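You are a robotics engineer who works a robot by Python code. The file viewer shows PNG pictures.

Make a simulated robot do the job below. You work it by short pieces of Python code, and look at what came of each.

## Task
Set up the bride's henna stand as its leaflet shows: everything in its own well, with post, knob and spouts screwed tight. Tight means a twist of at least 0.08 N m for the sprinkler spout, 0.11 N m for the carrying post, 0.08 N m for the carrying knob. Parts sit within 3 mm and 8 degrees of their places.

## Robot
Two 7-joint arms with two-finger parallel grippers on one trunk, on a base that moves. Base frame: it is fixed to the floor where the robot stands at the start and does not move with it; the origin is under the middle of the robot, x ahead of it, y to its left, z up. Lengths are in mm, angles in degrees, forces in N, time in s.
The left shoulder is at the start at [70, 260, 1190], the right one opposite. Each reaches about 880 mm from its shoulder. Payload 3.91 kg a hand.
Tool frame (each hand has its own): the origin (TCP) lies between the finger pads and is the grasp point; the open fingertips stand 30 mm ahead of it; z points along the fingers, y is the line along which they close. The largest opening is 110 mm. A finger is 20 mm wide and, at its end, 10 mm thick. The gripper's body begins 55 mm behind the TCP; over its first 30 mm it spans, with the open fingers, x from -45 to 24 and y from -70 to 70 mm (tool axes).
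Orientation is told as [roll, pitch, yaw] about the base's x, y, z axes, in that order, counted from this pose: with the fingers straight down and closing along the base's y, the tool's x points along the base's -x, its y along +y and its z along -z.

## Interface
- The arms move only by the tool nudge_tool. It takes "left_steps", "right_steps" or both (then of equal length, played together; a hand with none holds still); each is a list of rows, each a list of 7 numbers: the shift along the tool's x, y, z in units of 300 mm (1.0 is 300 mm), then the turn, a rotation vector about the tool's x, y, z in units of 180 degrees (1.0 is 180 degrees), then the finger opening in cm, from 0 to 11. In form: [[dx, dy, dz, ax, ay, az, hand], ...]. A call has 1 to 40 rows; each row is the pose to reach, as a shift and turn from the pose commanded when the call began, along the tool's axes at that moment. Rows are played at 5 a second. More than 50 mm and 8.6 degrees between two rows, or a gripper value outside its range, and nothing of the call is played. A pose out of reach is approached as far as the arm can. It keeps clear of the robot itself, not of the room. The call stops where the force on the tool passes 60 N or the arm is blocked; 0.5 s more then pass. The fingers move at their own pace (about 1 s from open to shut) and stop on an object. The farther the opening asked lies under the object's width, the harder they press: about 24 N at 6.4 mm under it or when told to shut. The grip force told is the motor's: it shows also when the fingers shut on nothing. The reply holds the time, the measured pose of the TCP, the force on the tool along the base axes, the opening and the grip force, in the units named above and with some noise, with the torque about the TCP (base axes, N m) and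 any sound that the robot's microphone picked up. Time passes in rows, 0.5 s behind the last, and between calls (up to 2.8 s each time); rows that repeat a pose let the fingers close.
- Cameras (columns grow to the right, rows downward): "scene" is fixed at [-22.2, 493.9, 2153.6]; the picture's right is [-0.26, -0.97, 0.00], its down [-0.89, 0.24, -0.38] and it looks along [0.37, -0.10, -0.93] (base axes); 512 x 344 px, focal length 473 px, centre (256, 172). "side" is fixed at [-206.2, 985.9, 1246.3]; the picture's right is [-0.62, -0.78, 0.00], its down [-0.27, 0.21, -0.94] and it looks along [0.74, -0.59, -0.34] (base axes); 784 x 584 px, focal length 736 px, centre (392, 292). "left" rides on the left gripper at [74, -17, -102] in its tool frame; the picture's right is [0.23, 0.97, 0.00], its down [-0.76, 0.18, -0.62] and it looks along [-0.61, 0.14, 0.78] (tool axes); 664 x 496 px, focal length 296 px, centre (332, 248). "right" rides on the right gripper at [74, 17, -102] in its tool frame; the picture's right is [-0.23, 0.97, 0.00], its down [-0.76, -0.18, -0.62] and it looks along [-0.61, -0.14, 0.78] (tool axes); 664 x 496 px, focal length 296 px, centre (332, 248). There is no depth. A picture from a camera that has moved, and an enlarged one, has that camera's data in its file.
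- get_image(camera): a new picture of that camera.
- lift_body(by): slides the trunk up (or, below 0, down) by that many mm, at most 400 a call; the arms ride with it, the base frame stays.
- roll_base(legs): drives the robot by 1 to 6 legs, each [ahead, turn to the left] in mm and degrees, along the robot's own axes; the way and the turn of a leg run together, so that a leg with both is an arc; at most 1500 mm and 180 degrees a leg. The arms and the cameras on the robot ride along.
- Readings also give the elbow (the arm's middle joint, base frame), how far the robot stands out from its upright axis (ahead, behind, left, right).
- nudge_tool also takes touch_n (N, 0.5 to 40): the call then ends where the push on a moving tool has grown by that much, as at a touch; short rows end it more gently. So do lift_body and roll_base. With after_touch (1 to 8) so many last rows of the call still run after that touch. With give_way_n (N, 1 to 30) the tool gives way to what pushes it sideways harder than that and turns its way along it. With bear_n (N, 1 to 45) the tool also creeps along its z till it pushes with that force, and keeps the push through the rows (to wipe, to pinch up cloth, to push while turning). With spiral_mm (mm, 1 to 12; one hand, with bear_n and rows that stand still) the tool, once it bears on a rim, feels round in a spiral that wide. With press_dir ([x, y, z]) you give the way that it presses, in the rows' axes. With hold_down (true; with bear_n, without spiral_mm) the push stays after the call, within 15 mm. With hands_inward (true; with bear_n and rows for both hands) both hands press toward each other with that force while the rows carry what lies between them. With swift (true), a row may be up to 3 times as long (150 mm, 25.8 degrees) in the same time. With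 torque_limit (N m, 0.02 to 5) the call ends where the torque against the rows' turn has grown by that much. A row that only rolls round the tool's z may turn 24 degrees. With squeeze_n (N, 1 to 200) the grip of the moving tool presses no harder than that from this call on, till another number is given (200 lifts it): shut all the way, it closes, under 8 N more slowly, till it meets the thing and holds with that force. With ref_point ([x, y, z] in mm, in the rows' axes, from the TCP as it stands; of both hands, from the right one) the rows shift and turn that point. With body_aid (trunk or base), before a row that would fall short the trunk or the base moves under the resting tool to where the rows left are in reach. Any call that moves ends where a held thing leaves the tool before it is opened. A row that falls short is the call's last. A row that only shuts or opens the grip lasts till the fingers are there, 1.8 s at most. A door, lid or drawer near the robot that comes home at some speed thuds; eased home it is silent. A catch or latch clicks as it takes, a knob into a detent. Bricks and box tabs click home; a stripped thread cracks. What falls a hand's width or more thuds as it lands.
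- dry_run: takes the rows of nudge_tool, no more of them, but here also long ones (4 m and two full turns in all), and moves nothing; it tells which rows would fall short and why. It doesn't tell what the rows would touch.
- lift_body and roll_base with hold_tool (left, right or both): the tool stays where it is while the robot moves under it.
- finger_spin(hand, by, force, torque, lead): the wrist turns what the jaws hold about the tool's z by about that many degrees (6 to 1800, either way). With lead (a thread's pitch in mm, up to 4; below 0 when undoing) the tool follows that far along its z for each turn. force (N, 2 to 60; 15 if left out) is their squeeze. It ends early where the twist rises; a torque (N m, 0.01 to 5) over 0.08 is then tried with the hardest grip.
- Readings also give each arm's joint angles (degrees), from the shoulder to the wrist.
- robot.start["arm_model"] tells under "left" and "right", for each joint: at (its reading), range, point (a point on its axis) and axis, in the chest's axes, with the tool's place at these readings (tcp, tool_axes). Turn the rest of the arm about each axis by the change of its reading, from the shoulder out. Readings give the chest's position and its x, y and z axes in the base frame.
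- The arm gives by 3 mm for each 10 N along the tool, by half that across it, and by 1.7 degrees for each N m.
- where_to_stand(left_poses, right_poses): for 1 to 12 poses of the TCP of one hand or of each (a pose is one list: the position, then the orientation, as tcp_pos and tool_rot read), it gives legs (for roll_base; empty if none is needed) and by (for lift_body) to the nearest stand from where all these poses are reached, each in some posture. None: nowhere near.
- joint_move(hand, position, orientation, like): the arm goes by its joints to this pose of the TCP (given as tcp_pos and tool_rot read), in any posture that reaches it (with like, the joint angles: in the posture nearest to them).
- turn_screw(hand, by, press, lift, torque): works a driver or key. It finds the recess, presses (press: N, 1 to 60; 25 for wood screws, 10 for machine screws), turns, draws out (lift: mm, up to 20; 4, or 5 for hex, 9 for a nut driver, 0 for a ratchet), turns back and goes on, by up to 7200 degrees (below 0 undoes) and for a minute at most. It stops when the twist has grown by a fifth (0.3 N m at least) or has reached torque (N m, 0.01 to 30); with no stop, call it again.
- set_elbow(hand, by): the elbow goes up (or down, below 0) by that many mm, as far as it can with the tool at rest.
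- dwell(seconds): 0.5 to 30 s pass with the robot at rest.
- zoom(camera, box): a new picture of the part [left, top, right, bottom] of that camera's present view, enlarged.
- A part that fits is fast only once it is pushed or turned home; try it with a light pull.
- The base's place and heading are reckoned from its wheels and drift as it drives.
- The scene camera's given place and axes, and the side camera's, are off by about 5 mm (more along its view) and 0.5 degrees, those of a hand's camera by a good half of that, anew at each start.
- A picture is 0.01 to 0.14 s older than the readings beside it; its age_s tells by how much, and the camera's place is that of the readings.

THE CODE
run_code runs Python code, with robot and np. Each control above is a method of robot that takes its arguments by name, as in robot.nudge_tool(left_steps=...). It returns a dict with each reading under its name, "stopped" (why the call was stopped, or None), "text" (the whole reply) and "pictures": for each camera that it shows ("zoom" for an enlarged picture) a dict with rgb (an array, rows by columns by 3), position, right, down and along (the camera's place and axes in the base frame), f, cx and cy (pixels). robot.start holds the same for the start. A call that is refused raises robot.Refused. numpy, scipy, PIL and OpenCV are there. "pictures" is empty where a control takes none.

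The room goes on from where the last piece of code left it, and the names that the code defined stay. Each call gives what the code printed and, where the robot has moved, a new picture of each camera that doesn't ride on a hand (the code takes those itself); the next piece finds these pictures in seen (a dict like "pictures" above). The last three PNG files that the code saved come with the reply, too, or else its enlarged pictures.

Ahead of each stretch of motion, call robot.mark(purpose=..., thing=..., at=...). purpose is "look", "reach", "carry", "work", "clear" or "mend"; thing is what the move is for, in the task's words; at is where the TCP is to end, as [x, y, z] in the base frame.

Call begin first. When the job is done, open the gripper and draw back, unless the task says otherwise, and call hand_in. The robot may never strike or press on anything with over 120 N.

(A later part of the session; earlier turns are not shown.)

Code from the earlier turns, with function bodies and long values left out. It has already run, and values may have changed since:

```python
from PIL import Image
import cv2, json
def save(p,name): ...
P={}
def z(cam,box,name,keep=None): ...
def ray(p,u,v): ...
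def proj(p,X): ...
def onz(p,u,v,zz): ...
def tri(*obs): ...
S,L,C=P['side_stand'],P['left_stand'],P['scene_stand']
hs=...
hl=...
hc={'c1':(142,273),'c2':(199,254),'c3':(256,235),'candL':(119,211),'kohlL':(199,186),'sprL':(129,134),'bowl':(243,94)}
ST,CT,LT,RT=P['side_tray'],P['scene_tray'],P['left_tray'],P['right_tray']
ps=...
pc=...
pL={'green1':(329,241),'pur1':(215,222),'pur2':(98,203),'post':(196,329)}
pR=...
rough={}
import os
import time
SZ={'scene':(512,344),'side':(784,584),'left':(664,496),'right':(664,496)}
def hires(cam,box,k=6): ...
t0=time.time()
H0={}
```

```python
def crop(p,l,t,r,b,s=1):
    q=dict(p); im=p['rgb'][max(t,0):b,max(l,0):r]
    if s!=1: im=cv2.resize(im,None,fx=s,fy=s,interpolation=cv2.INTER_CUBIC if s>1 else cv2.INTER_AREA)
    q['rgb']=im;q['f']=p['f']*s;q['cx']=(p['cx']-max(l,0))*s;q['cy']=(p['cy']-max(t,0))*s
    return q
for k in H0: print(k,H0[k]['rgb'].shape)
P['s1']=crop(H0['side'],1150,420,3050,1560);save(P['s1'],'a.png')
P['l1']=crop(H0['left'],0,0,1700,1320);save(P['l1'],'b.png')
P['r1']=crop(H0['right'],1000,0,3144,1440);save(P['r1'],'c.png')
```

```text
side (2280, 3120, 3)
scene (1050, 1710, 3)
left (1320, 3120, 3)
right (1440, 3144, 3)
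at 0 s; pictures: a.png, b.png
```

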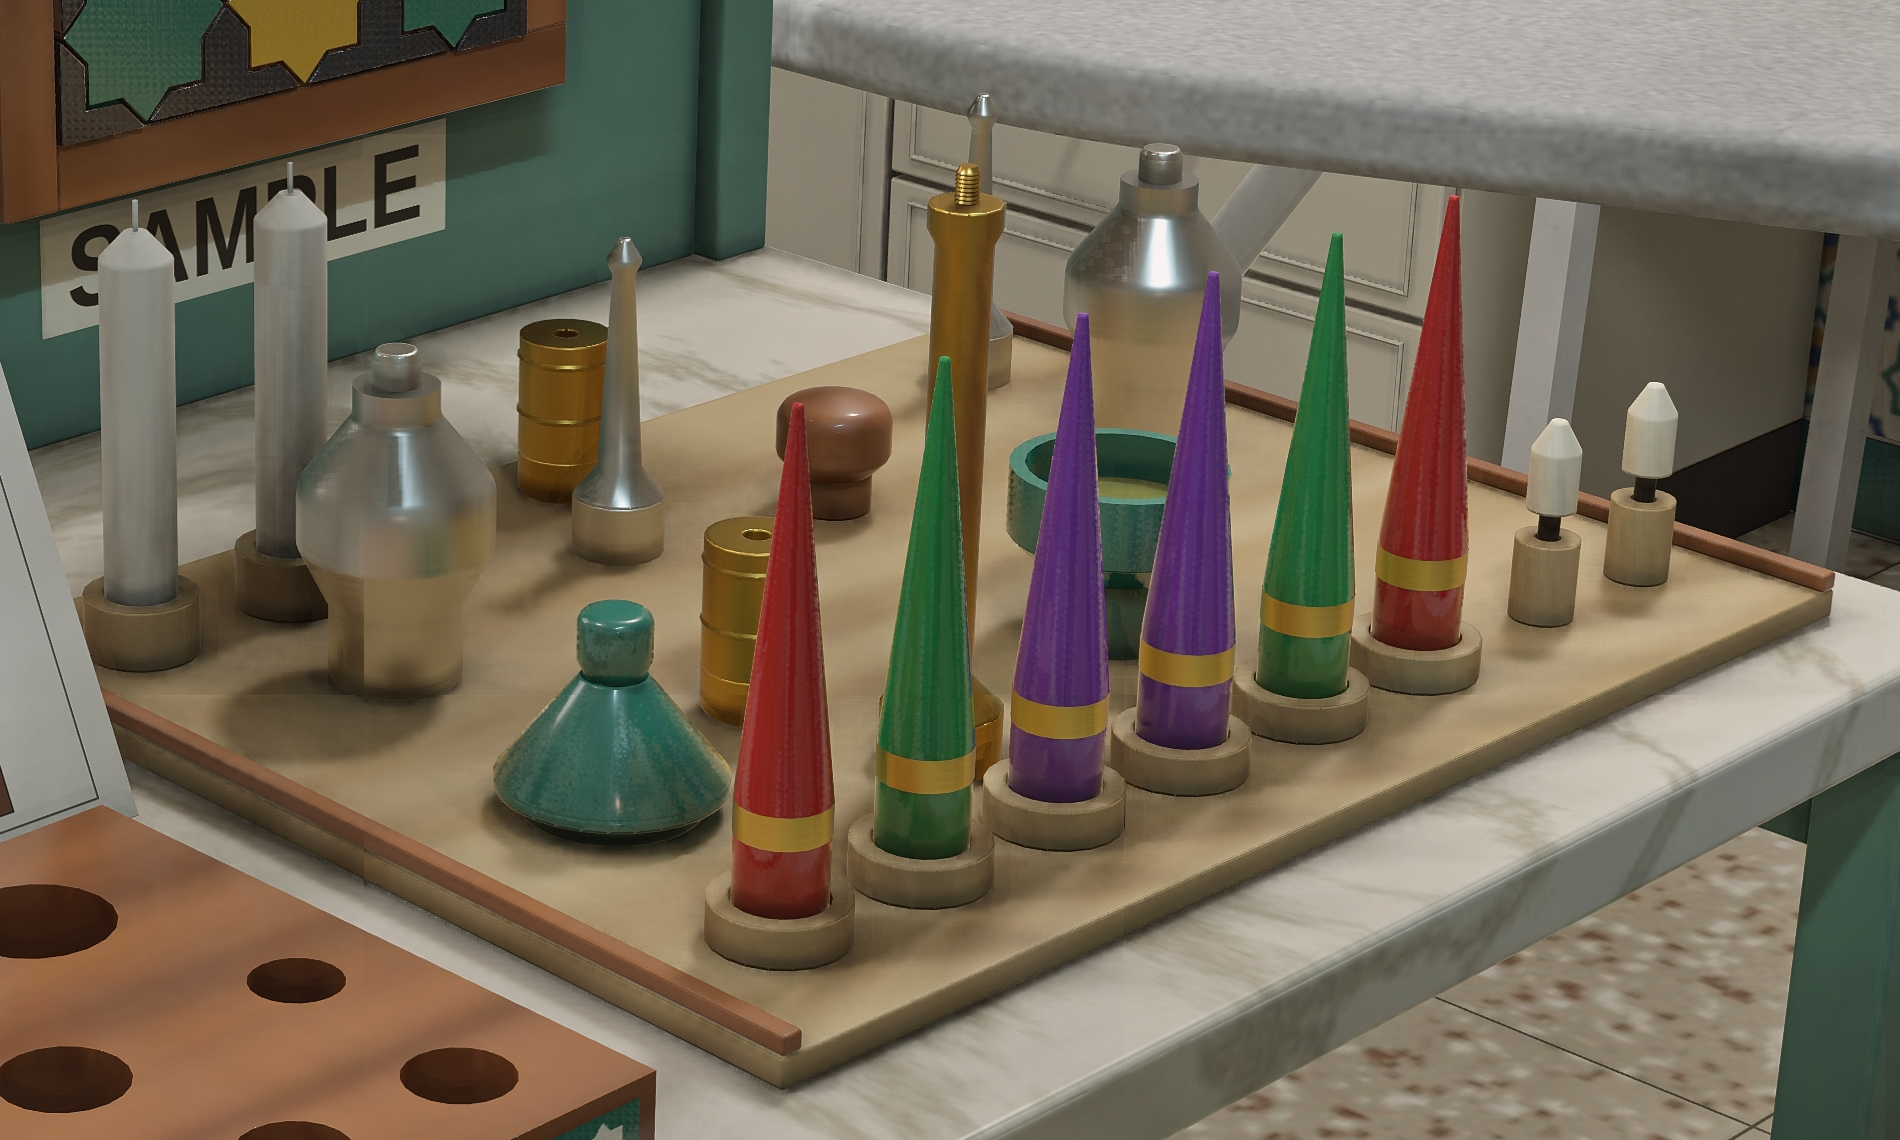

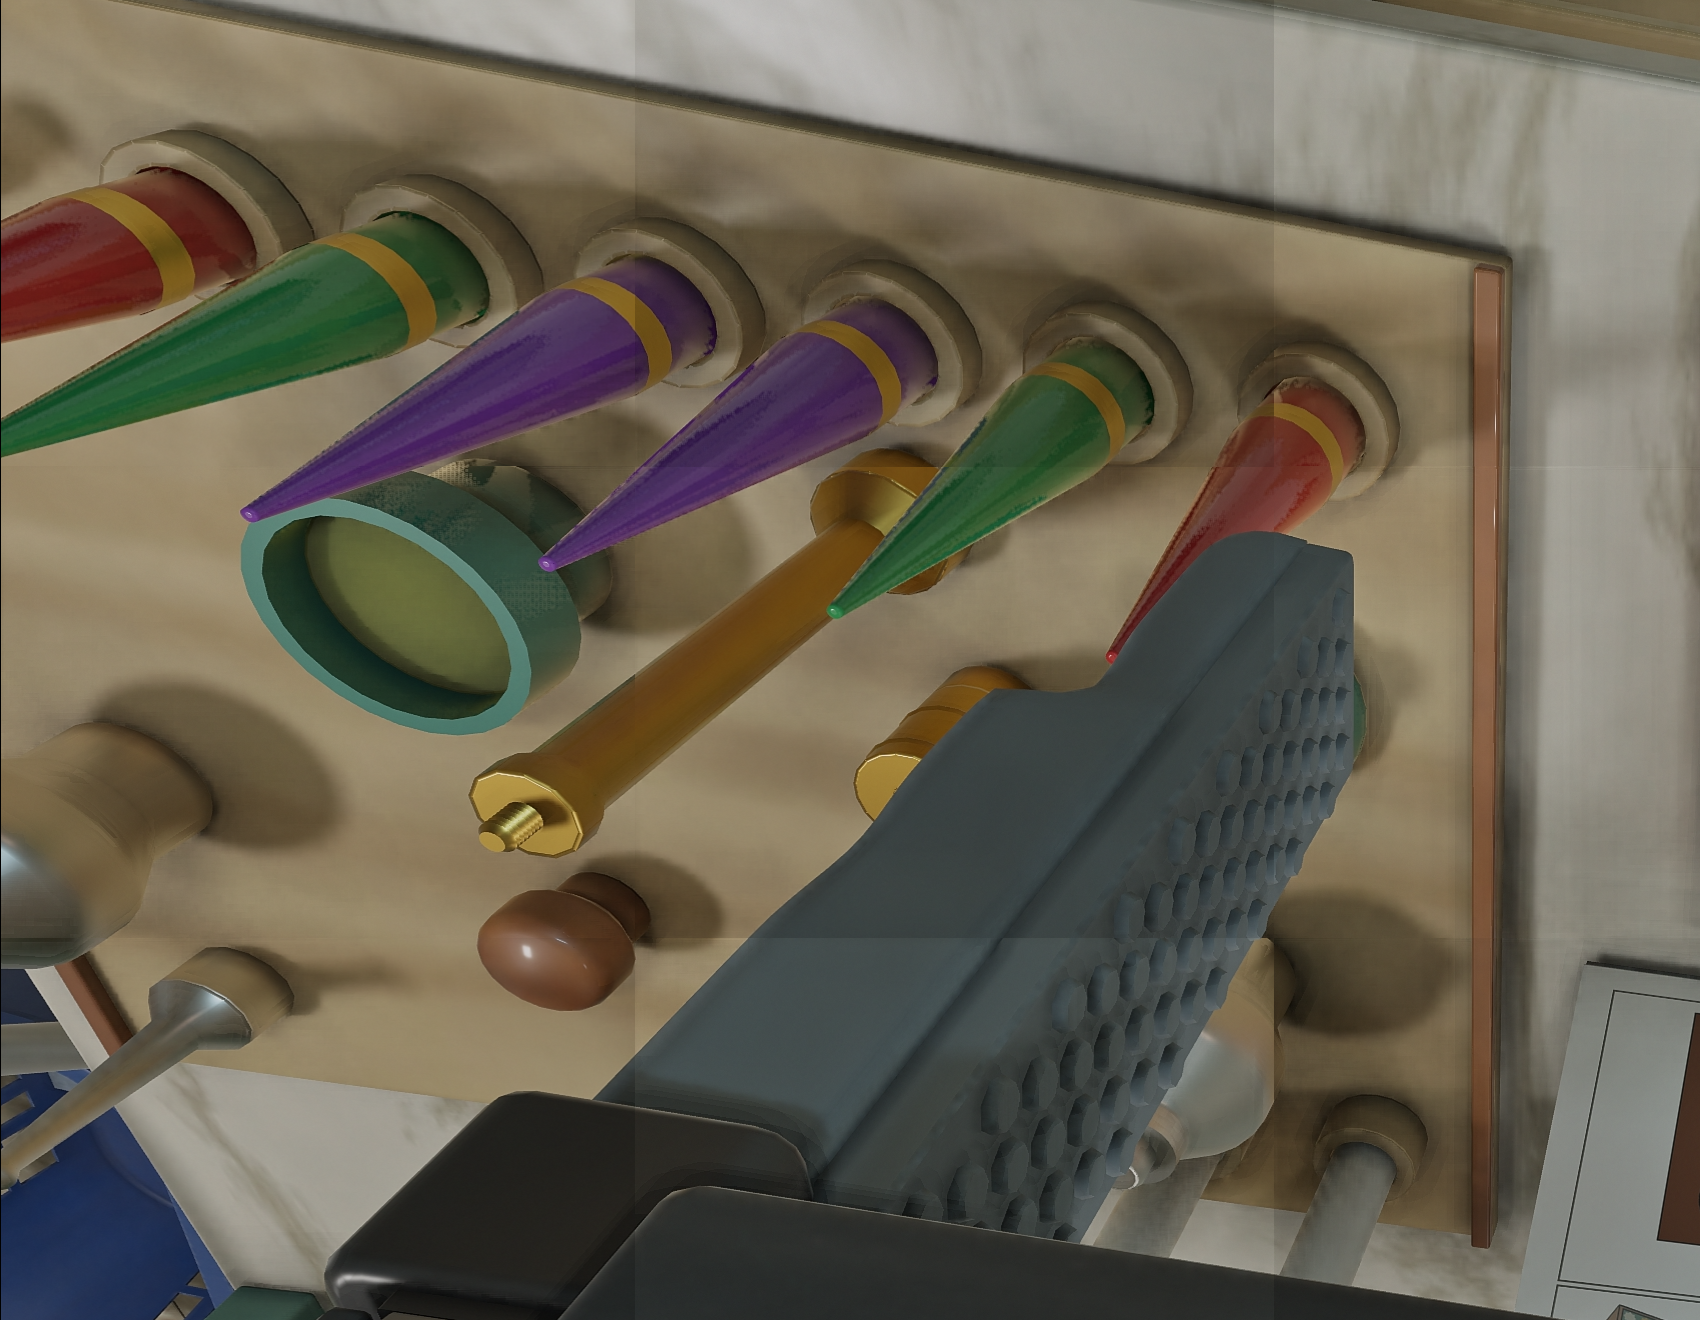

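```python
P['r1']=crop(H0['right'],1040,60,3144,1400,0.75);save(P['r1'],'a.png')
```

```text
at 0 s; pictures: a.png
```

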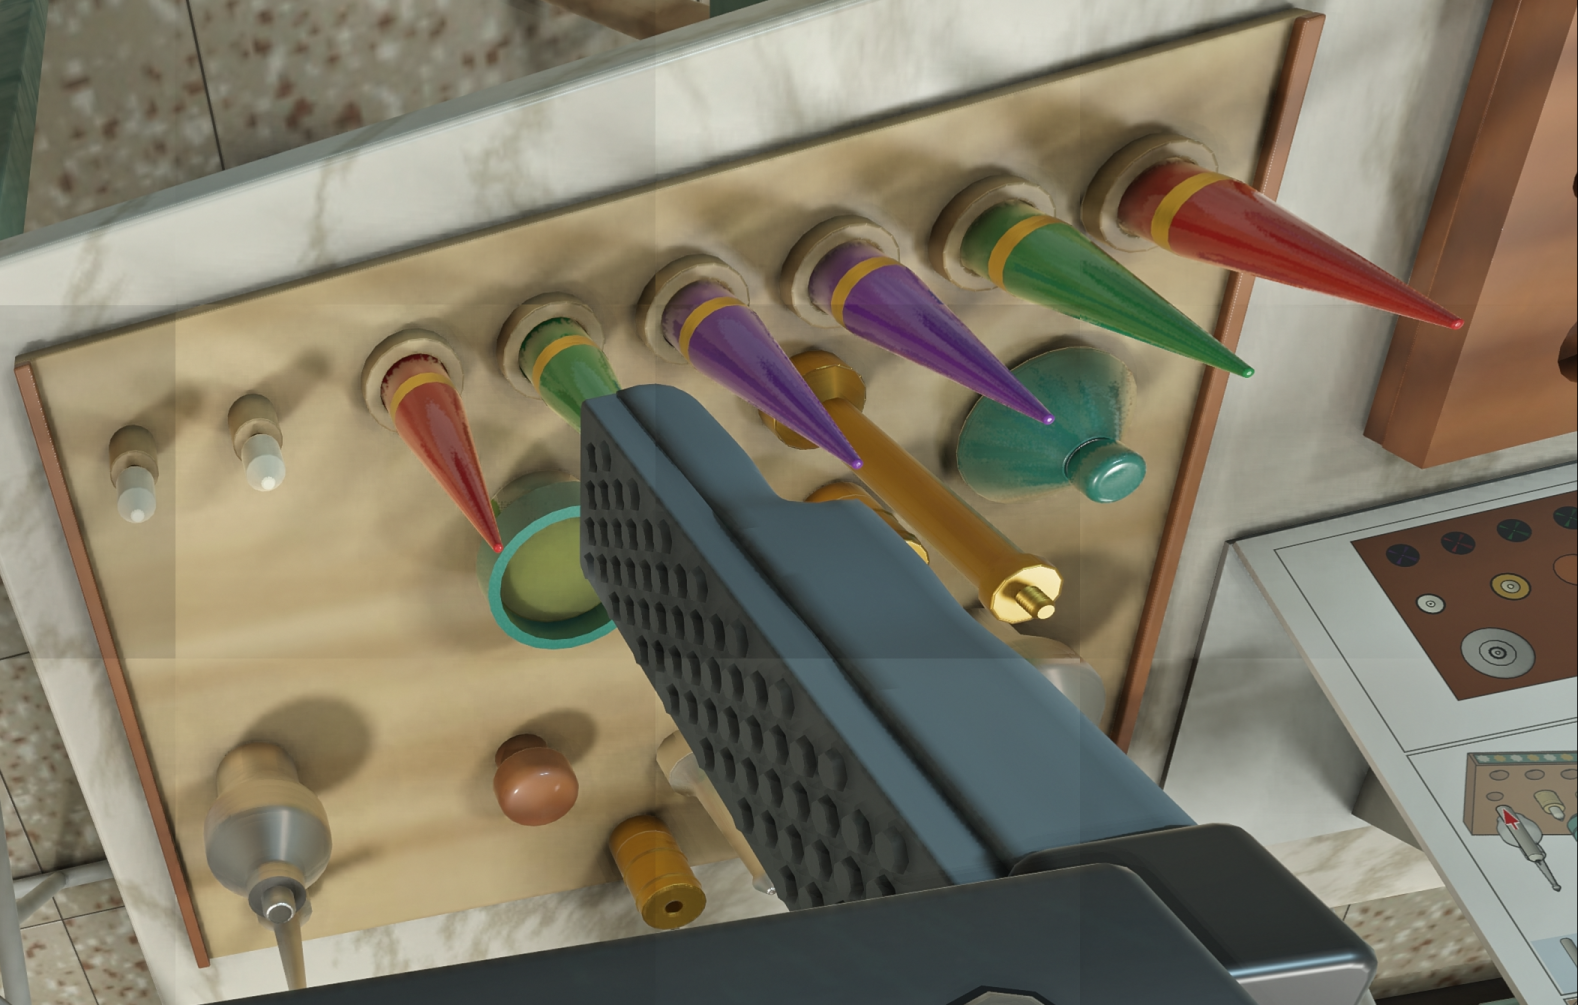

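```python
from scipy.ndimage import map_coordinates, gaussian_filter
from scipy.optimize import least_squares
from scipy.spatial.transform import Rotation as Rot
def conv(pa,pb,uv):
    return np.array([(uv[0]-pa['cx'])/pa['f']*pb['f']+pb['cx'],(uv[1]-pa['cy'])/pa['f']*pb['f']+pb['cy']])
def fitcircle(p,c,r,zz,search=2.5,sign=1,it=3,ang=None):
    g=gaussian_filter(np.log(p['rgb'].astype(np.float32).sum(2)+30),1.0) if 'g' not in p else p['g']; p['g']=g
    c=np.array(c[:2],float)
    th=np.linspace(0,2*np.pi,90,endpoint=False) if ang is None else ang
    for i in range(it):
        rr=r+np.linspace(-search,search,61)
        X=np.stack([c[0]+np.outer(np.cos(th),rr),c[1]+np.outer(np.sin(th),rr),np.full((len(th),61),zz)],-1)
        uv=proj(p,X); v=map_coordinates(g,[uv[...,1]-.5,uv[...,0]-.5],order=1)
        d=np.gradient(v,axis=1)*sign if sign else np.abs(np.gradient(v,axis=1))
        j=d.argmax(1); pts=X[np.arange(len(th)),j,:2]
        f=least_squares(lambda x:np.linalg.norm(pts-x[:2],axis=1)-x[2],[*c,r],loss='cauchy',f_scale=0.15)
        c=f.x[:2];r=f.x[2];search=max(search*0.6,0.8)
    return c,r,np.median(np.abs(f.fun))
rad={'c':13,'k':14.5,'ca':10.5,'s':18,'b':20}
obs={}  # name -> list of (cam, pic, u, v)
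def add(n,p,uv): obs.setdefault(n,[]).append((p['cam'],p,float(uv[0]),float(uv[1])))
for src,hh,cam in((S,hs,'side'),(L,hl,'left'),(C,hc,'scene')):
    for k,uv in hh.items():
        if cam=='scene' and k=='bowl':continue
        X=onz(src,*uv,833)
        r0=10.5 if k.startswith('cand') else rad[k[0]]
        c,r,e=fitcircle(H0[cam],X,r0,833,search=3.5,it=4)
        print(cam,k,c.round(1),round(r,2),round(e,2))
        add('h_'+k,H0[cam],proj(H0[cam],[*c,833]))
```

```text
side c1 [367.4 708.8] 11.63 0.05
side c2 [370.9 665.1] 11.63 0.05
side c3 [374.4 621.4] 11.65 0.06
side c4 [378.  577.7] 11.64 0.06
side c5 [381.5 534. ] 11.64 0.05
side c6 [385.  490.3] 11.63 0.05
side candL [418.9 716.8] 10.14 0.05
side kohlL [423.9 655.2] 13.62 0.05
side kohlR [432.2 551.9] 13.62 0.05
side candR [437.2 490.3] 10.15 0.07
side sprL [478.5 699.4] 17.58 0.07
side bowl [487.9 608.2] 20.55 0.08
side sprR [493.3 516.6] 17.57 0.07
left c1 [369.5 710.7] 11.65 0.05
left c2 [373.  666.8] 11.66 0.05
left c3 [376.5 622.9] 11.66 0.05
left c4 [380.  579.1] 11.66 0.05
left c5 [383.6 535.3] 11.65 0.05
left c6 [387.  491.6] 11.62 0.03
left candL [420.9 718.9] 10.16 0.05
left kohlL [425.7 657. ] 13.64 0.06
left kohlR [434.  553.4] 13.6 0.05
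left candR [438.9 491.8] 10.13 0.03
left bowl [489.4 610. ] 20.53 0.08
left sprR [494.6 518.4] 17.53 0.06
scene c1 [373.3 699. ] 11.55 0.07
scene c2 [376.4 655.2] 11.56 0.08
scene c3 [379.6 611.4] 11.54 0.07
scene candL [424.8 706.6] 10.03 0.12
scene kohlL [429.2 644.9] 13.53 0.09
scene sprL [484.1 688.8] 17.48 0.1
at 0 s; pictures: none, as the robot has not moved
```

```python
for n,uv in dict(red1=(877,589),green1=(972,561),pur1=(1066,534),pur2=(1159,507),green2=(1252.5,480),red2=(1345,453.5),post=(1055,431),spoutA=(1021,203),spoutB=(1329,61),candA=(733,196),candB=(831,169),sprA=(840,300),sprB=(1374,173),lid=(869,498),kohlA=(985,433),kohlB=(1028,160),stickA=(1426,482),stickB=(1507,458)).items(): add(n,H0['scene'],uv)
for n,uv in dict(red1=(797.5,404),green1=(945,357),pur1=(1083,314),pur2=(1213.5,272),green2=(1337,234.5),red2=(1454,196.5),post=(968,167),spoutA=(624,239),spoutB=(982,95),candA=(135,200),candB=(290,162),sprA=(397,350),sprB=(1161,149),lid=(616,609),kohlA=(757,535),kohlB=(566,334),stickA=(1559,421),stickB=(1655,384)).items(): add(n,P['s1'],uv)
for n,uv in dict(pur2=(248,514),pur1=(545,564),green1=(834,611),red1=(1111,657),post=(493,841)).items(): add(n,P['l1'],uv)
for n,uv in dict(red1=(1459,324),green1=(1250,373),pur1=(1050,420),pur2=(858,465),red2=(499,549),post=(1046,611),stickA=(268,483),stickB=(137,516),kohlB=(674,907),sprB=(279,911),lid=(1117,477),spoutA=(771,891)).items(): add(n,P['r1'],uv)
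cams=['scene','side','left','right']
CAL={c:np.zeros(6) for c in cams}   # shift in camera axes (mm), rot vec in camera axes (deg)
def cor(p,x=None):
    if p.get('corrected'): return p
    x=CAL[p['cam']] if x is None else x
    R=np.stack([p['right'],p['down'],p['along']],1).astype(float)
    u,_,vt=np.linalg.svd(R);R=u@vt
    q=dict(p);q['position']=np.array(p['position'])+R@x[:3]
    R2=R@Rot.from_rotvec(np.radians(x[3:])).as_matrix()
    q['right'],q['down'],q['along']=R2.T;q['corrected']=True
    return q
names=[n for n in obs if len(obs[n])>1]
X0=np.array([tri(*[(p,u,v) for _,p,u,v in obs[n]])[0] for n in names])
sp={'scene':[4,4,7,.5,.5,.5],'side':[4,4,7,.5,.5,.5],'left':[2.5,2.5,3.5,.3,.3,.3],'right':[2.5,2.5,3.5,.3,.3,.3]}
def res(x,verbose=False):
    cx={c:x[6*i:6*i+6] for i,c in enumerate(cams)};X=x[24:].reshape(-1,3);r=[]
    for n,Xi in zip(names,X):
        for c,p,u,v in obs[n]:
            e=(proj(cor(p,cx[c]),Xi)-[u,v])/(0.5 if n.startswith('h_') else 1.2);r+=list(e)
            if verbose and np.abs(e).max()>1.5:print(n,c,e.round(1))
    hz=np.array([Xi[2] for n,Xi in zip(names,X) if n.startswith('h_')]);r+=list((hz-hz.mean())/0.05)
    cz=np.array([Xi[2] for n,Xi in zip(names,X) if n[:3] in('red','gre','pur')]);r+=list((cz-cz.mean())/0.15)
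    for c in cams:r+=list(cx[c]/sp[c])
    return np.array(r)
f=least_squares(res,np.r_[np.zeros(24),X0.ravel()],loss='soft_l1',f_scale=2)
res(f.x,True)
for i,c in enumerate(cams):CAL[c]=f.x[6*i:6*i+6];print(c,CAL[c].round(2))
W=dict(zip(names,f.x[24:].reshape(-1,3)))
for n in names:print(n,W[n].round(1))
cov=np.linalg.inv(f.jac.T@f.jac);print(np.sqrt(np.diag(cov))[24:30].round(2))
```

```text
lid right [0.7 2.4]
scene [-0.52  1.3  -3.08 -0.09 -0.26 -0.26]
side [-2.71 -1.49  0.11 -0.13  0.22 -0.06]
left [-1.52 -1.37 -0.32 -0.01 -0.38 -0.01]
right [ 0.78  0.28  0.45 -0.13  0.53 -0.05]
h_c1 [370.2 707.  830.6]
h_c2 [373.6 663.1 830.5]
h_c3 [377.1 619.1 830.5]
h_c4 [380.5 575.2 830.5]
h_c5 [383.9 531.2 830.5]
h_c6 [387.3 487.3 830.5]
h_candL [421.8 715.  830.5]
h_kohlL [426.6 653.1 830.5]
h_kohlR [434.7 549.2 830.5]
h_candR [439.5 487.3 830.5]
h_sprL [481.4 697.5 830.5]
h_bowl [490.5 605.8 830.5]
h_sprR [495.6 513.8 830.5]
red1 [423.8 364.6 933.8]
green1 [425.6 318.7 933.8]
pur1 [427.5 272.6 933.8]
pur2 [429.3 226.6 933.8]
green2 [431.  180.7 933.7]
red2 [432.8 134.7 933.8]
post [469.5 267.7 957.4]
spoutA [620.2 236.4 896.5]
spoutB [658.   61.3 897.1]
candA [642.8 378.8 928.8]
candB [645.2 328.6 928.8]
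sprA [590.4 338.2 895.3]
sprB [590.6  58.9 895.5]
lid [497.9 347.7 858.5]
kohlA [519.6 282.  854.5]
kohlB [664.  217.7 854.7]
stickA [434.7  79.8 862.8]
stickB [436.5  36.9 863. ]
[2.44 2.52 3.03 2.41 2.38 3.03]
at 0 s; pictures: none, as the robot has not moved
```

```python
R0=np.diag([-1.,1.,-1.])
def rotm(rpy): return Rot.from_euler('xyz',rpy,degrees=True).as_matrix()@R0
def rpy_of(R): return Rot.from_matrix(R@R0).as_euler('xyz',degrees=True)
def draw(im,p,pts,col=(255,0,0),closed=False):
    uv=proj(p,np.array(pts))-0.5
    cv2.polylines(im,[np.round(uv*16).astype(np.int32)],closed,col,1,cv2.LINE_AA,4)
def fingers(im,p,pos,R,w,col=(255,0,0)):
    for s in (1,-1):
        T=lambda L:[pos+R@np.array(a) for a in L]
        y=s*w/2;y2=s*(w/2+10)
        draw(im,p,T([(10,y,-45),(10,y,30),(-10,y,30),(-10,y,-45)]),col)
        draw(im,p,T([(10,y,30),(10,y2,30),(-10,y2,30),(-10,y,30)]),col)
        draw(im,p,T([(10,y2,30),(10,y2,5)]),col);draw(im,p,T([(-10,y2,30),(-10,y2,5)]),col)
st=robot.start
def patch(p,X,hw,hh,s=1):
    u,v=proj(cor(p),X);return cor(crop(p,int(u-hw),int(v-hh),int(u+hw),int(v+hh),s))
def montage(ims,name,cols=None):
    cols=cols or len(ims);h=max(i.shape[0] for i in ims);w=max(i.shape[1] for i in ims)
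    rows=int(np.ceil(len(ims)/cols));M=np.zeros((rows*h,cols*w,3),np.uint8)
    for k,i in enumerate(ims):M[(k//cols)*h:(k//cols)*h+i.shape[0],(k%cols)*w:(k%cols)*w+i.shape[1]]=i
    Image.fromarray(M).save(name)
def zat(cam,X,k=6,base=None):
    base=base or robot.get_image(camera=cam)['pictures'][cam];base['cam']=cam
    u,v=proj(cor(base),X);Wd,Hd=SZ[cam];tw,th=Wd/k,Hd/k
    x0=min(max(u-tw/2,0),Wd-tw);y0=min(max(v-th/2,0),Hd-th)
    p=robot.zoom(camera=cam,box=[x0,y0,x0+tw,y0+th])['pictures']['zoom'];p['cam']=cam
    return p
ims=[];FP=[]
for cam,hand,s in(('left','left',1),('left','left',-1),('right','right',1),('right','right',-1),('side','left',1),('side','left',-1),('side','right',1),('side','right',-1),('scene','right',1)):
    pos=np.array(st[hand+'_tcp_pos']);R=rotm(st[hand+'_tool_rot']);X=pos+R@[0,s*58,24]
    p=zat(cam,X);q=patch(p,X,200,165);im=q['rgb'].copy();fingers(im,q,pos,R,110);ims.append(im);FP.append((cam,hand,s,p))
montage(ims,'a.png',3)
```

```text
at 0 s; pictures: a.png
```

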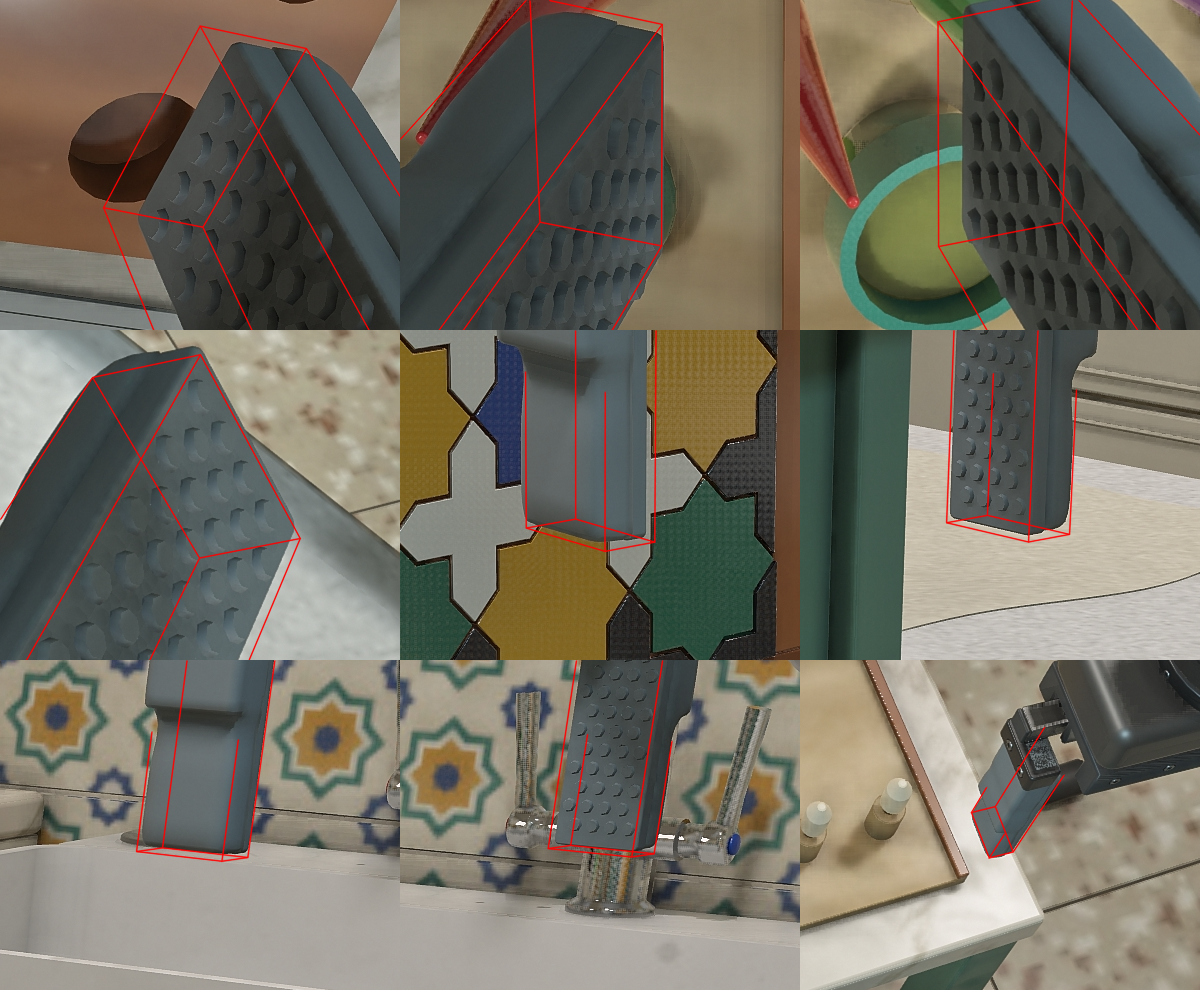

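```python
r=robot.get_image(camera='left');print(r.keys());print(r['text'])
for i in range(3):
    r=robot.get_image(camera='left');print(r['pictures']['left']['position'],r['pictures']['left']['along'],r.get('left_tcp_pos'))
fobs=[]
def addf(i,sx,uv):
    cam,hand,s,p=FP[i];pos=np.array(st[hand+'_tcp_pos']);R=rotm(st[hand+'_tool_rot']);X=pos+R@[0,s*58,24]
    q=patch(p,X,200,165);u,v=conv(q,p,uv);fobs.append((p,pos,R,s,sx,110.,u,v))
for a in [(0,1,(235,41)),(0,-1,(138,215)),(1,1,(263,34)),(1,-1,(263,244)),(2,1,(164,8)),(2,-1,(163,224)),(3,1,(201,16)),(3,-1,(294,194)),(4,1,(245,207)),(5,-1,(151,187)),(5,1,(228,205)),(7,-1,(157,184)),(7,1,(237,191)),(6,1,(248,191))]: addf(*a)
def res2(x,verbose=False):
    g=x[-3:];r=list(res(x[:-3],verbose));cx={c:x[6*i:6*i+6] for i,c in enumerate(cams)}
    for p,pos,R,s,sx,w,u,v in fobs:
        X=pos+R@[sx*g[0],s*(w/2+g[1]),g[2]]
        e=(proj(cor(p,cx[p['cam']]),X)-[u,v]);r+=list(e/2.0)
        if verbose:print(p['cam'],s,sx,e.round(1))
    r+=[(g[0]-10)/1,g[1]/0.7,(g[2]-30)/0.5]
    return np.array(r)
f2=least_squares(res2,np.r_[f.x,10,0,30],loss='soft_l1',f_scale=2)
res2(f2.x,True);print(f2.x[-3:])
for i,c in enumerate(cams):CAL[c]=f2.x[6*i:6*i+6];print(c,CAL[c].round(2))
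W=dict(zip(names,f2.x[24:-3].reshape(-1,3)))
for n in names:print(n,W[n].round(1))
cov=np.linalg.inv(f2.jac.T@f2.jac);print(np.sqrt(np.diag(cov))[24:30].round(2))
```

```text
dict_keys(['stopped', 'text', 'taken', 'pictures'])
taken
[ 256.1  487.2 1220.4] [ 0.6079  0.1405 -0.7815] None
[ 256.1  487.2 1220.4] [ 0.6079  0.1405 -0.7815] None
[ 256.1  487.2 1220.4] [ 0.6079  0.1405 -0.7815] None
lid right [0.7 3. ]
left 1 1 [-1.4  0.3]
left 1 -1 [ 0.3 -0.7]
left -1 1 [ 1.  -1.6]
left -1 -1 [0.1 0.8]
right 1 1 [0.5 0.7]
right 1 -1 [0.1 1. ]
right -1 1 [-1.5  0.2]
right -1 -1 [ 0.6 -1.7]
side 1 1 [-0.5 -0.8]
side -1 -1 [-0.2 -0.3]
side -1 1 [0.7 0. ]
side -1 -1 [-0. -1.]
side -1 1 [-0.5 -0.1]
side 1 1 [-0.8  0.8]
[ 9.48624687  0.88862326 29.9466911 ]
scene [-0.85  2.38 -1.02 -0.01 -0.21 -0.31]
side [-1.36 -1.14  2.48 -0.15  0.16 -0.09]
left [-3.22 -2.45  1.28 -0.1  -0.36 -0.07]
right [ 0.37  1.61  1.27 -0.06  0.41 -0.16]
h_c1 [371.1 705.4 829.2]
h_c2 [374.5 661.4 829.2]
h_c3 [378.  617.6 829.2]
h_c4 [381.5 573.6 829.2]
h_c5 [384.9 529.7 829.2]
h_c6 [388.4 485.8 829.2]
h_candL [422.6 713.4 829.2]
h_kohlL [427.5 651.5 829.2]
h_kohlR [435.7 547.8 829.2]
h_candR [440.5 485.9 829.2]
h_sprL [482.2 696.  829.2]
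h_bowl [491.4 604.4 829.2]
h_sprR [496.6 512.4 829.2]
red1 [424.7 363.4 932.5]
green1 [426.6 317.5 932.5]
pur1 [428.5 271.4 932.5]
pur2 [430.4 225.5 932.5]
green2 [432.2 179.5 932.4]
red2 [434.2 133.4 932.5]
post [470.5 266.5 956.1]
spoutA [621.5 235.1 894.9]
spoutB [659.7  59.9 895.5]
candA [644.  377.6 927.4]
candB [646.4 327.4 927.3]
sprA [591.6 336.9 893.8]
sprB [592.4  57.4 893.9]
lid [499.  346.3 857.1]
kohlA [520.9 280.6 853.1]
kohlB [665.5 216.3 853. ]
stickA [436.3  78.3 861.3]
stickB [438.1  35.2 861.4]
[0.48 0.61 0.8  0.46 0.53 0.79]
at 0 s; pictures: none, as the robot has not moved
```

```python
def rect(p,xy,z0,z1,hw=35,s=5,grid=True):
    p=cor(p);d=np.array(xy[:2])-p['position'][:2];d/=np.linalg.norm(d);t=np.array([d[1],-d[0]])
    a=(np.arange(int(2*hw*s))+.5)/s-hw;zz=z1-(np.arange(int((z1-z0)*s))+.5)/s
    A,Z=np.meshgrid(a,zz);X=np.stack([xy[0]+A*t[0],xy[1]+A*t[1],Z],-1);uv=proj(p,X).astype(np.float32)-.5
    im=cv2.remap(p['rgb'],uv[...,0],uv[...,1],cv2.INTER_LINEAR)
    if grid:
        o=im.copy()
        for g in range(int(np.ceil(z0/10))*10,int(z1),10):
            y=int((z1-g)*s);cv2.line(o,(0,y),(im.shape[1],y),(255,255,0),1);cv2.putText(im,str(g),(0,y-2),0,0.4,(0,255,255),1);cv2.putText(o,str(g),(0,y-2),0,0.4,(0,255,255),1)
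        for g in range(-int(hw//10)*10,int(hw)+1,10):
            x=int((g+hw)*s);cv2.line(o,(x,0),(x,im.shape[0]),(255,255,0) if g else (255,0,255),1)
        im=cv2.addWeighted(o,0.4,im,0.6,0)
    return im
sc=cor(H0['scene']);s1=cor(P['s1'])
c,r,e=fitcircle(sc,onz(sc,1200,423,850),26,850,search=2,sign=0);print(c,r,e)
# bowl rim centre and knob from several views
l1=cor(P['l1']);r1=cor(P['r1'])
print(tri((sc,1200,423),(l1,385,617)))
print(tri((sc,1145.5,253),(s1,834,433),(l1,556,950),(r1,536,787)))
W['bowl']=tri((sc,1200,423),(l1,385,617))[0];W['knob']=tri((sc,1145.5,253),(s1,834,433),(l1,556,950),(r1,536,787))[0]
montage([rect(H0['side'],W[k],790,965,hw=h) for k,h in(('red1',30),('post',30),('candA',30),('sprA',30),('spoutA',30))],'a.png')
montage([rect(H0['side'],W[k],790,875,hw=h,s=6) for k,h in(('lid',35),('bowl',35),('knob',35),('kohlA',35),('kohlB',35),('stickA',35))],'b.png',3)
```

```text
[499.79913087 173.85323593] 23.84574717557403 0.08372440921110957
(array([498.22613384, 174.58150803, 853.11379669]), [0.4, 0.4])
(array([608.71757491, 167.28336446, 829.02566801]), [0.5, 0.3, 0.4, 0.5])
at 0 s; pictures: a.png, b.png
```

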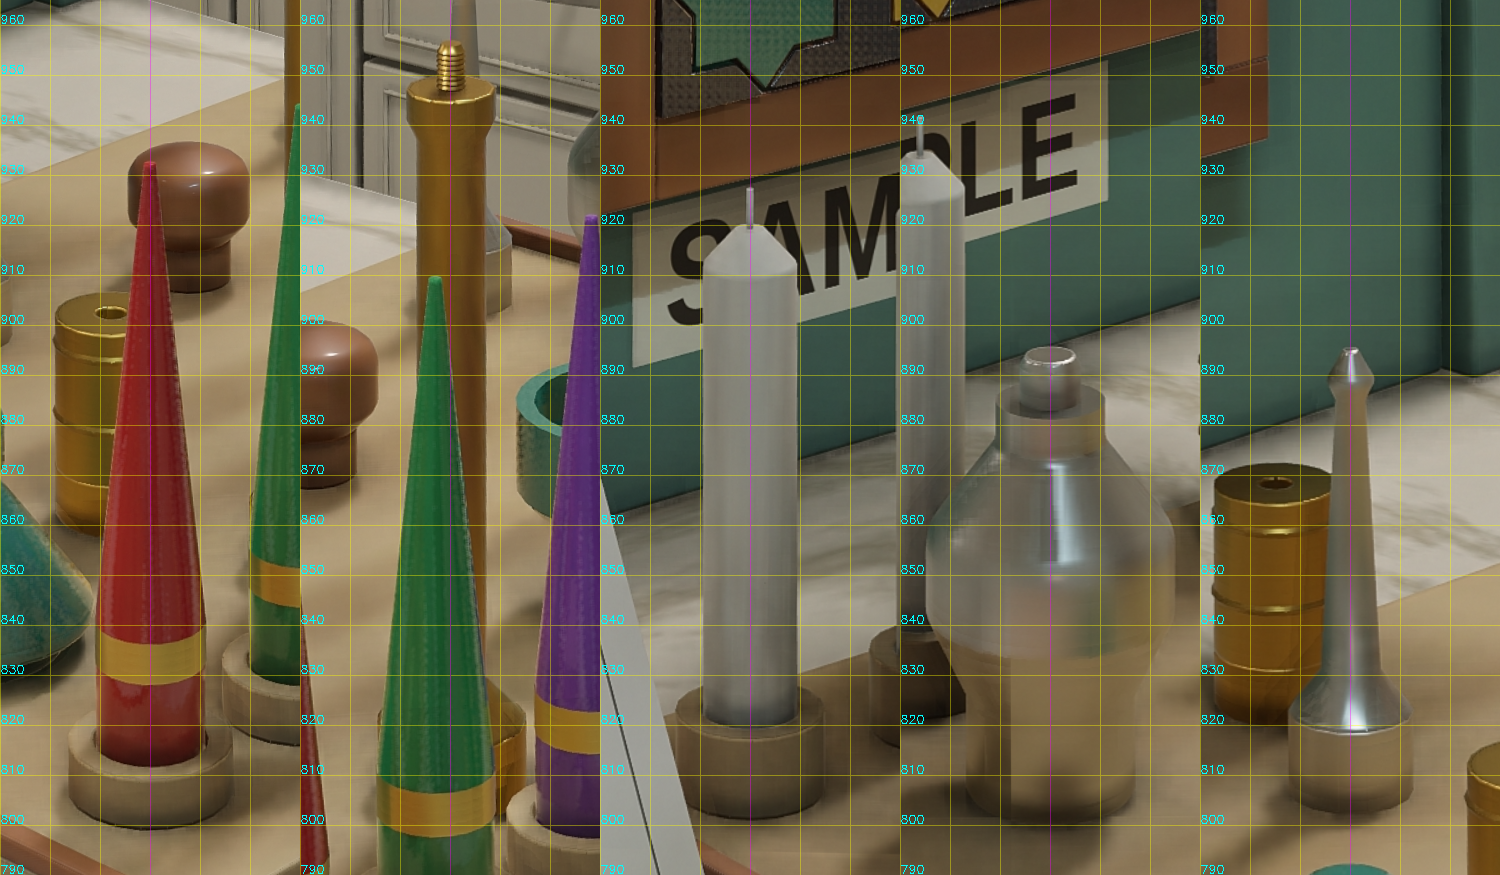

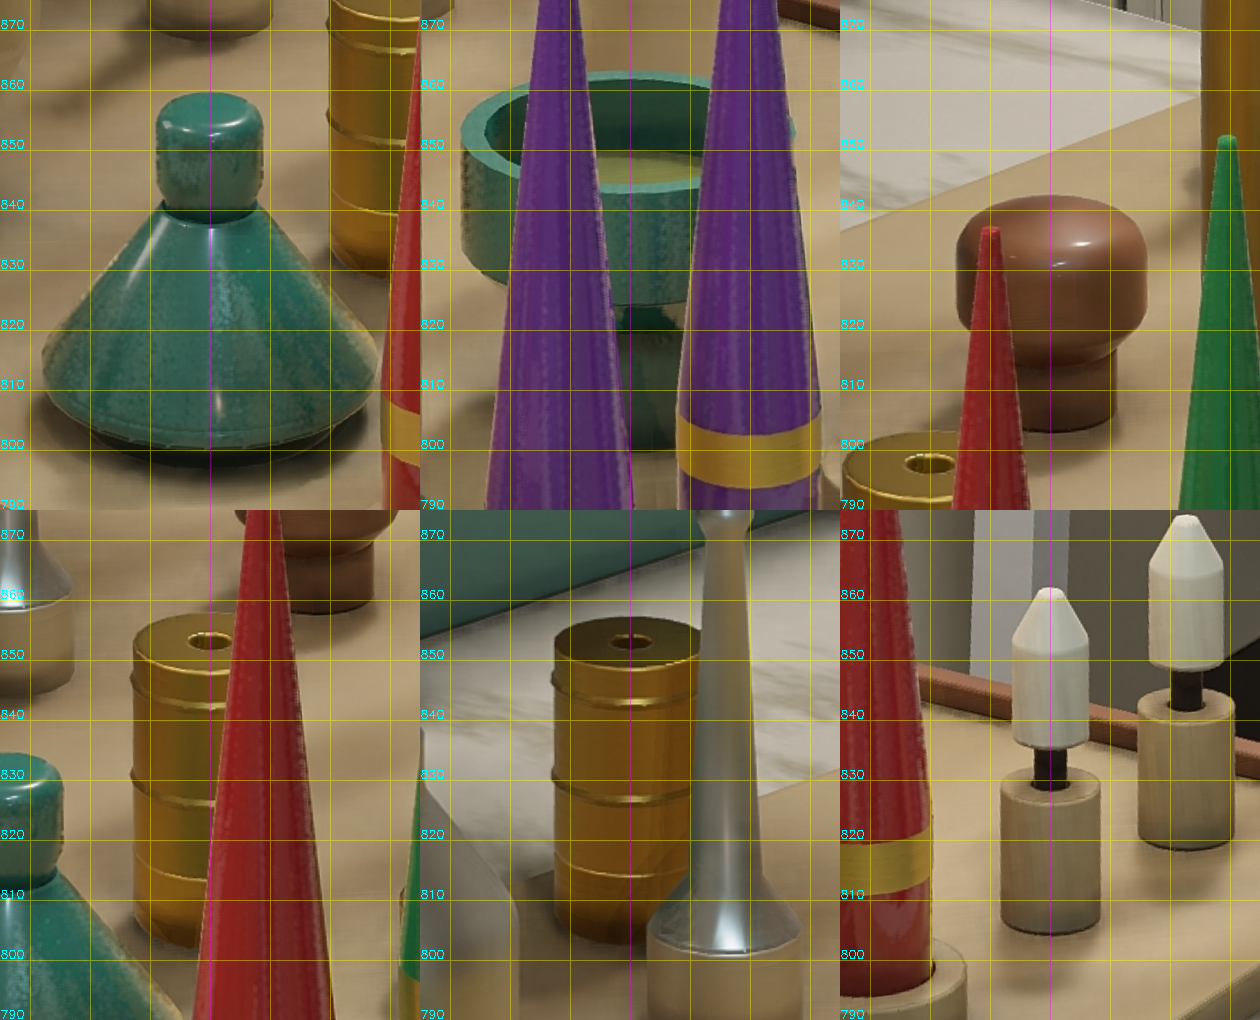

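```python
def boxedges(b):
    (x0,x1),(y0,y1),(z0,z1)=b;E=[]
    for y in(y0,y1):
        for zz in(z0,z1):E.append([(x0,y,zz),(x1,y,zz)])
    for x in(x0,x1):
        for zz in(z0,z1):E.append([(x,y0,zz),(x,y1,zz)])
        for y in(y0,y1):E.append([(x,y,z0),(x,y,z1)])
    return E
def overlay(p,pos,R,boxes,discs):
    q=cor(p);im=q['rgb'].copy()
    for b in boxes:
        for e in boxedges(b):draw(im,q,[pos+R@np.array(a) for a in e],(255,0,0))
    for r,zz in discs:
        draw(im,q,[pos+R@np.array([r*np.cos(t),r*np.sin(t),zz]) for t in np.linspace(0,6.283,40)],(0,255,0))
    return im
pos=np.array(st['left_tcp_pos']);R=rotm(st['left_tool_rot'])
G=cor(P['side_lgrip'])
def ontool(p,pos,R,u,v,axis,val):
    o,d=ray(p,u,v);o=R.T@(o-pos);d=R.T@d;return (o+d*(val-o[axis])/d[axis]).round(1)
for nm,uv in dict(railNearBot=(262,311),railNearTop=(264,247),railFarTop=(501,233),railFarBot=(502,290)).items():
    print(nm,[ontool(G,pos,R,*uv,0,x) for x in(12,16,20,24)])
for nm,uv in dict(railBackTop=(180,240),railNearTop=(264,247),housTop=(183,160),housTop2=(260,163)).items():
    print(nm,[ontool(G,pos,R,*uv,1,y) for y in(48,52,56)])
for nm,uv in dict(step=(200,478),fingTop=(205,346),blockTop=(205,313)).items():
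    print(nm,[ontool(G,pos,R,*uv,0,10)])
for nm,uv in dict(a=(246,58),b=(447,62),c=(255,140),d=(440,135),e=(300,38),f=(427,38),cam1=(506,132),cam2=(556,178),cam3=(619,112),cam4=(567,66)).items():
    o,d=ray(G,*uv);c=pos+(R@[74,-17,0] if nm.startswith('cam') else 0);n=d.copy();n[2]=0;n/=np.linalg.norm(n);X=o+d*((c-o)@n)/(d@n);print(nm,(R.T@(X-pos)).round(1),np.linalg.norm((X-c)[:2]).round(1))
boxes=[((-19,19),(-52,52),(-77,-55)),((-24,24),(-52,52),(-107,-77)),((-45,-19),(-28,28),(-80,-57))]
discs=[(34,-107),(36,-128),(36,-140),(24,-146)]
a=overlay(G,pos,R,boxes,discs)
b=overlay(P['scene_rgrip'],np.array(st['right_tcp_pos']),rotm(st['right_tool_rot']),boxes,discs)
montage([a,b],'a.png')
```

```text
railNearBot [array([ 12. ,  47.4, -53.3]), array([ 16. ,  50.7, -53.9]), array([ 20. ,  54. , -54.5]), array([ 24. ,  57.4, -55.1])]
railNearTop [array([ 12. ,  46.8, -73.9]), array([ 16. ,  50.1, -74.3]), array([ 20. ,  53.4, -74.8]), array([ 24. ,  56.8, -75.2])]
railFarTop [array([ 12. , -64.8, -73.2]), array([ 16. , -60.6, -73.6]), array([ 20. , -56.4, -74.1]), array([ 24. , -52.2, -74.5])]
railFarBot [array([ 12. , -66.8, -53. ]), array([ 16. , -62.6, -53.6]), array([ 20. , -58.4, -54.2]), array([ 24. , -54.2, -54.7])]
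railBackTop [array([-31.6,  48. , -73.4]), array([-26.4,  52. , -73.9]), array([-21.2,  56. , -74.4])]
railNearTop [array([ 13.5,  48. , -74. ]), array([ 18.3,  52. , -74.6]), array([ 23.1,  56. , -75.1])]
housTop [array([-29.8,  48. , -99.7]), array([ -24.6,   52. , -100. ]), array([ -19.4,   56. , -100.3])]
housTop2 [array([  11.1,   48. , -100.2]), array([  15.9,   52. , -100.5]), array([  20.7,   56. , -100.8])]
step [array([10. , 72. , -0.2])]
fingTop [array([ 10. ,  69.9, -43.5])]
blockTop [array([ 10. ,  69.9, -54.1])]
a [ -22.1   26.9 -132.3] 34.8
b [  23.   -23.2 -131.2] 32.7
c [ -20.2   24.3 -106. ] 31.6
d [  22.   -22.3 -107.9] 31.3
e [ -10.9   12.7 -138.6] 16.8
f [  17.9  -18.5 -138.7] 25.7
cam1 [  65.4   -8.8 -110.2] 11.9
cam2 [ 77.5 -20.2 -96.3] 4.7
cam3 [  91.6  -32.1 -116.4] 23.1
cam4 [  78.5  -21.1 -130. ] 6.1
at 0 s; pictures: a.png
```

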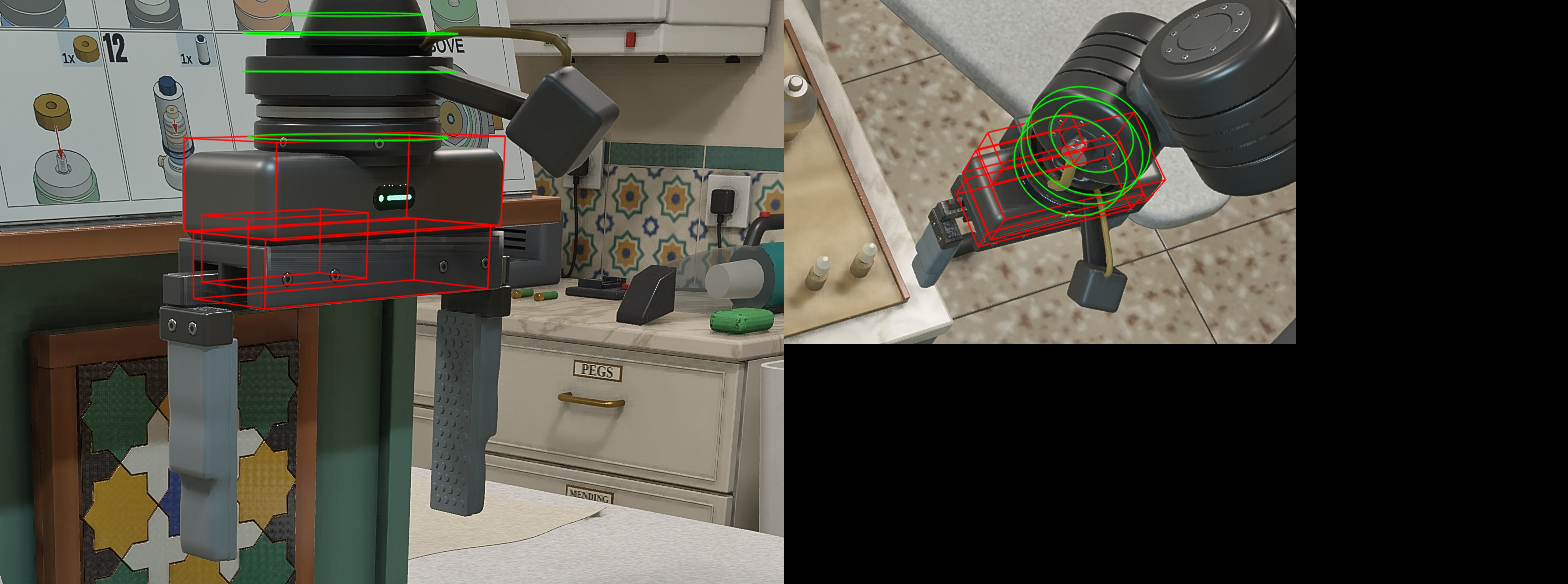

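```python
bs=robot.get_image(camera='side')['pictures']['side'];bs['cam']='side';bs=cor(bs)
bc=robot.get_image(camera='scene')['pictures']['scene'];bc['cam']='scene';bc=cor(bc)
print('leaf TR',tri((bs,293,153),(bc,209,78)))
print('leaf BL',tri((bs,48,469),(bc,95,200)))
print('leaf BR',onz(bs,353,355,800),onz(l1,1588,964,800),onz(r1,1229,541,800))
print('leaf TL',onz(bc,53,120,1040))
print('shelf R',tri((bs,517,74),(bc,373,20)))
print('board',onz(bs,457,262,799),onz(bc,336,68,799),onz(bc,217,100,799))
print('table corner',tri((bs,663,324),(sc,1648,592)))
print('tray corner',tri((s1,783,1088),(sc,826,777)))
ims=[rect(H0['side'],[431.6,599.6],815,850,hw=20,s=12)]
lc=cor(H0['left']);X=np.array([431.6,599.6,835])
q=patch(H0['left'],X,60,50,4);im=q['rgb'].copy()
for zz,r in((829.2,4),(841.2,3)):draw(im,q,[[X[0]+r*np.cos(t),X[1]+r*np.sin(t),zz] for t in np.linspace(0,6.283,40)])
ims.append(im)
for k,r in(('h_c4',11.6),('h_bowl',20.5),('h_sprR',17.5),('h_candR',10.1)):
    X=W[k];q=patch(H0['left'],X,120,105,2);im=q['rgb'].copy()
    for zz in(829.2,809.2):draw(im,q,[[X[0]+r*np.cos(t),X[1]+r*np.sin(t),zz] for t in np.linspace(0,6.283,40)])
    ims.append(cv2.convertScaleAbs(im,alpha=1.6))
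montage(ims,'a.png',3)
z('side',[240,40,560,280],'b.png');
```

```text
leaf TR (array([ 703.16267193,  437.05889442, 1072.7462683 ]), [1.8, 1.8])
leaf BL (array([550.16440335, 849.85949133, 799.16329492]), [0.6, 0.6])
leaf BR [580.52894532 427.97466593 800.        ] [571.81188591 434.03990006 800.        ] [572.07047308 434.5625342  800.        ]
leaf TL [ 701.81352638  865.40050036 1040.        ]
shelf R (array([ 700.81081695,  -12.57976945, 1165.36226252]), [3.2, 3.2])
board [809.68881047   6.48613401 799.        ] [814.01030373  -6.27035594 799.        ] [795.43209205 413.7904981  799.        ]
table corner (array([372.53573698, -31.71038059, 797.19229906]), [0.8, 0.8])
tray corner (array([383.80683213, 399.99424291, 799.31812857]), [0.5, 0.5])
at 0 s; pictures: a.png, b.png
```

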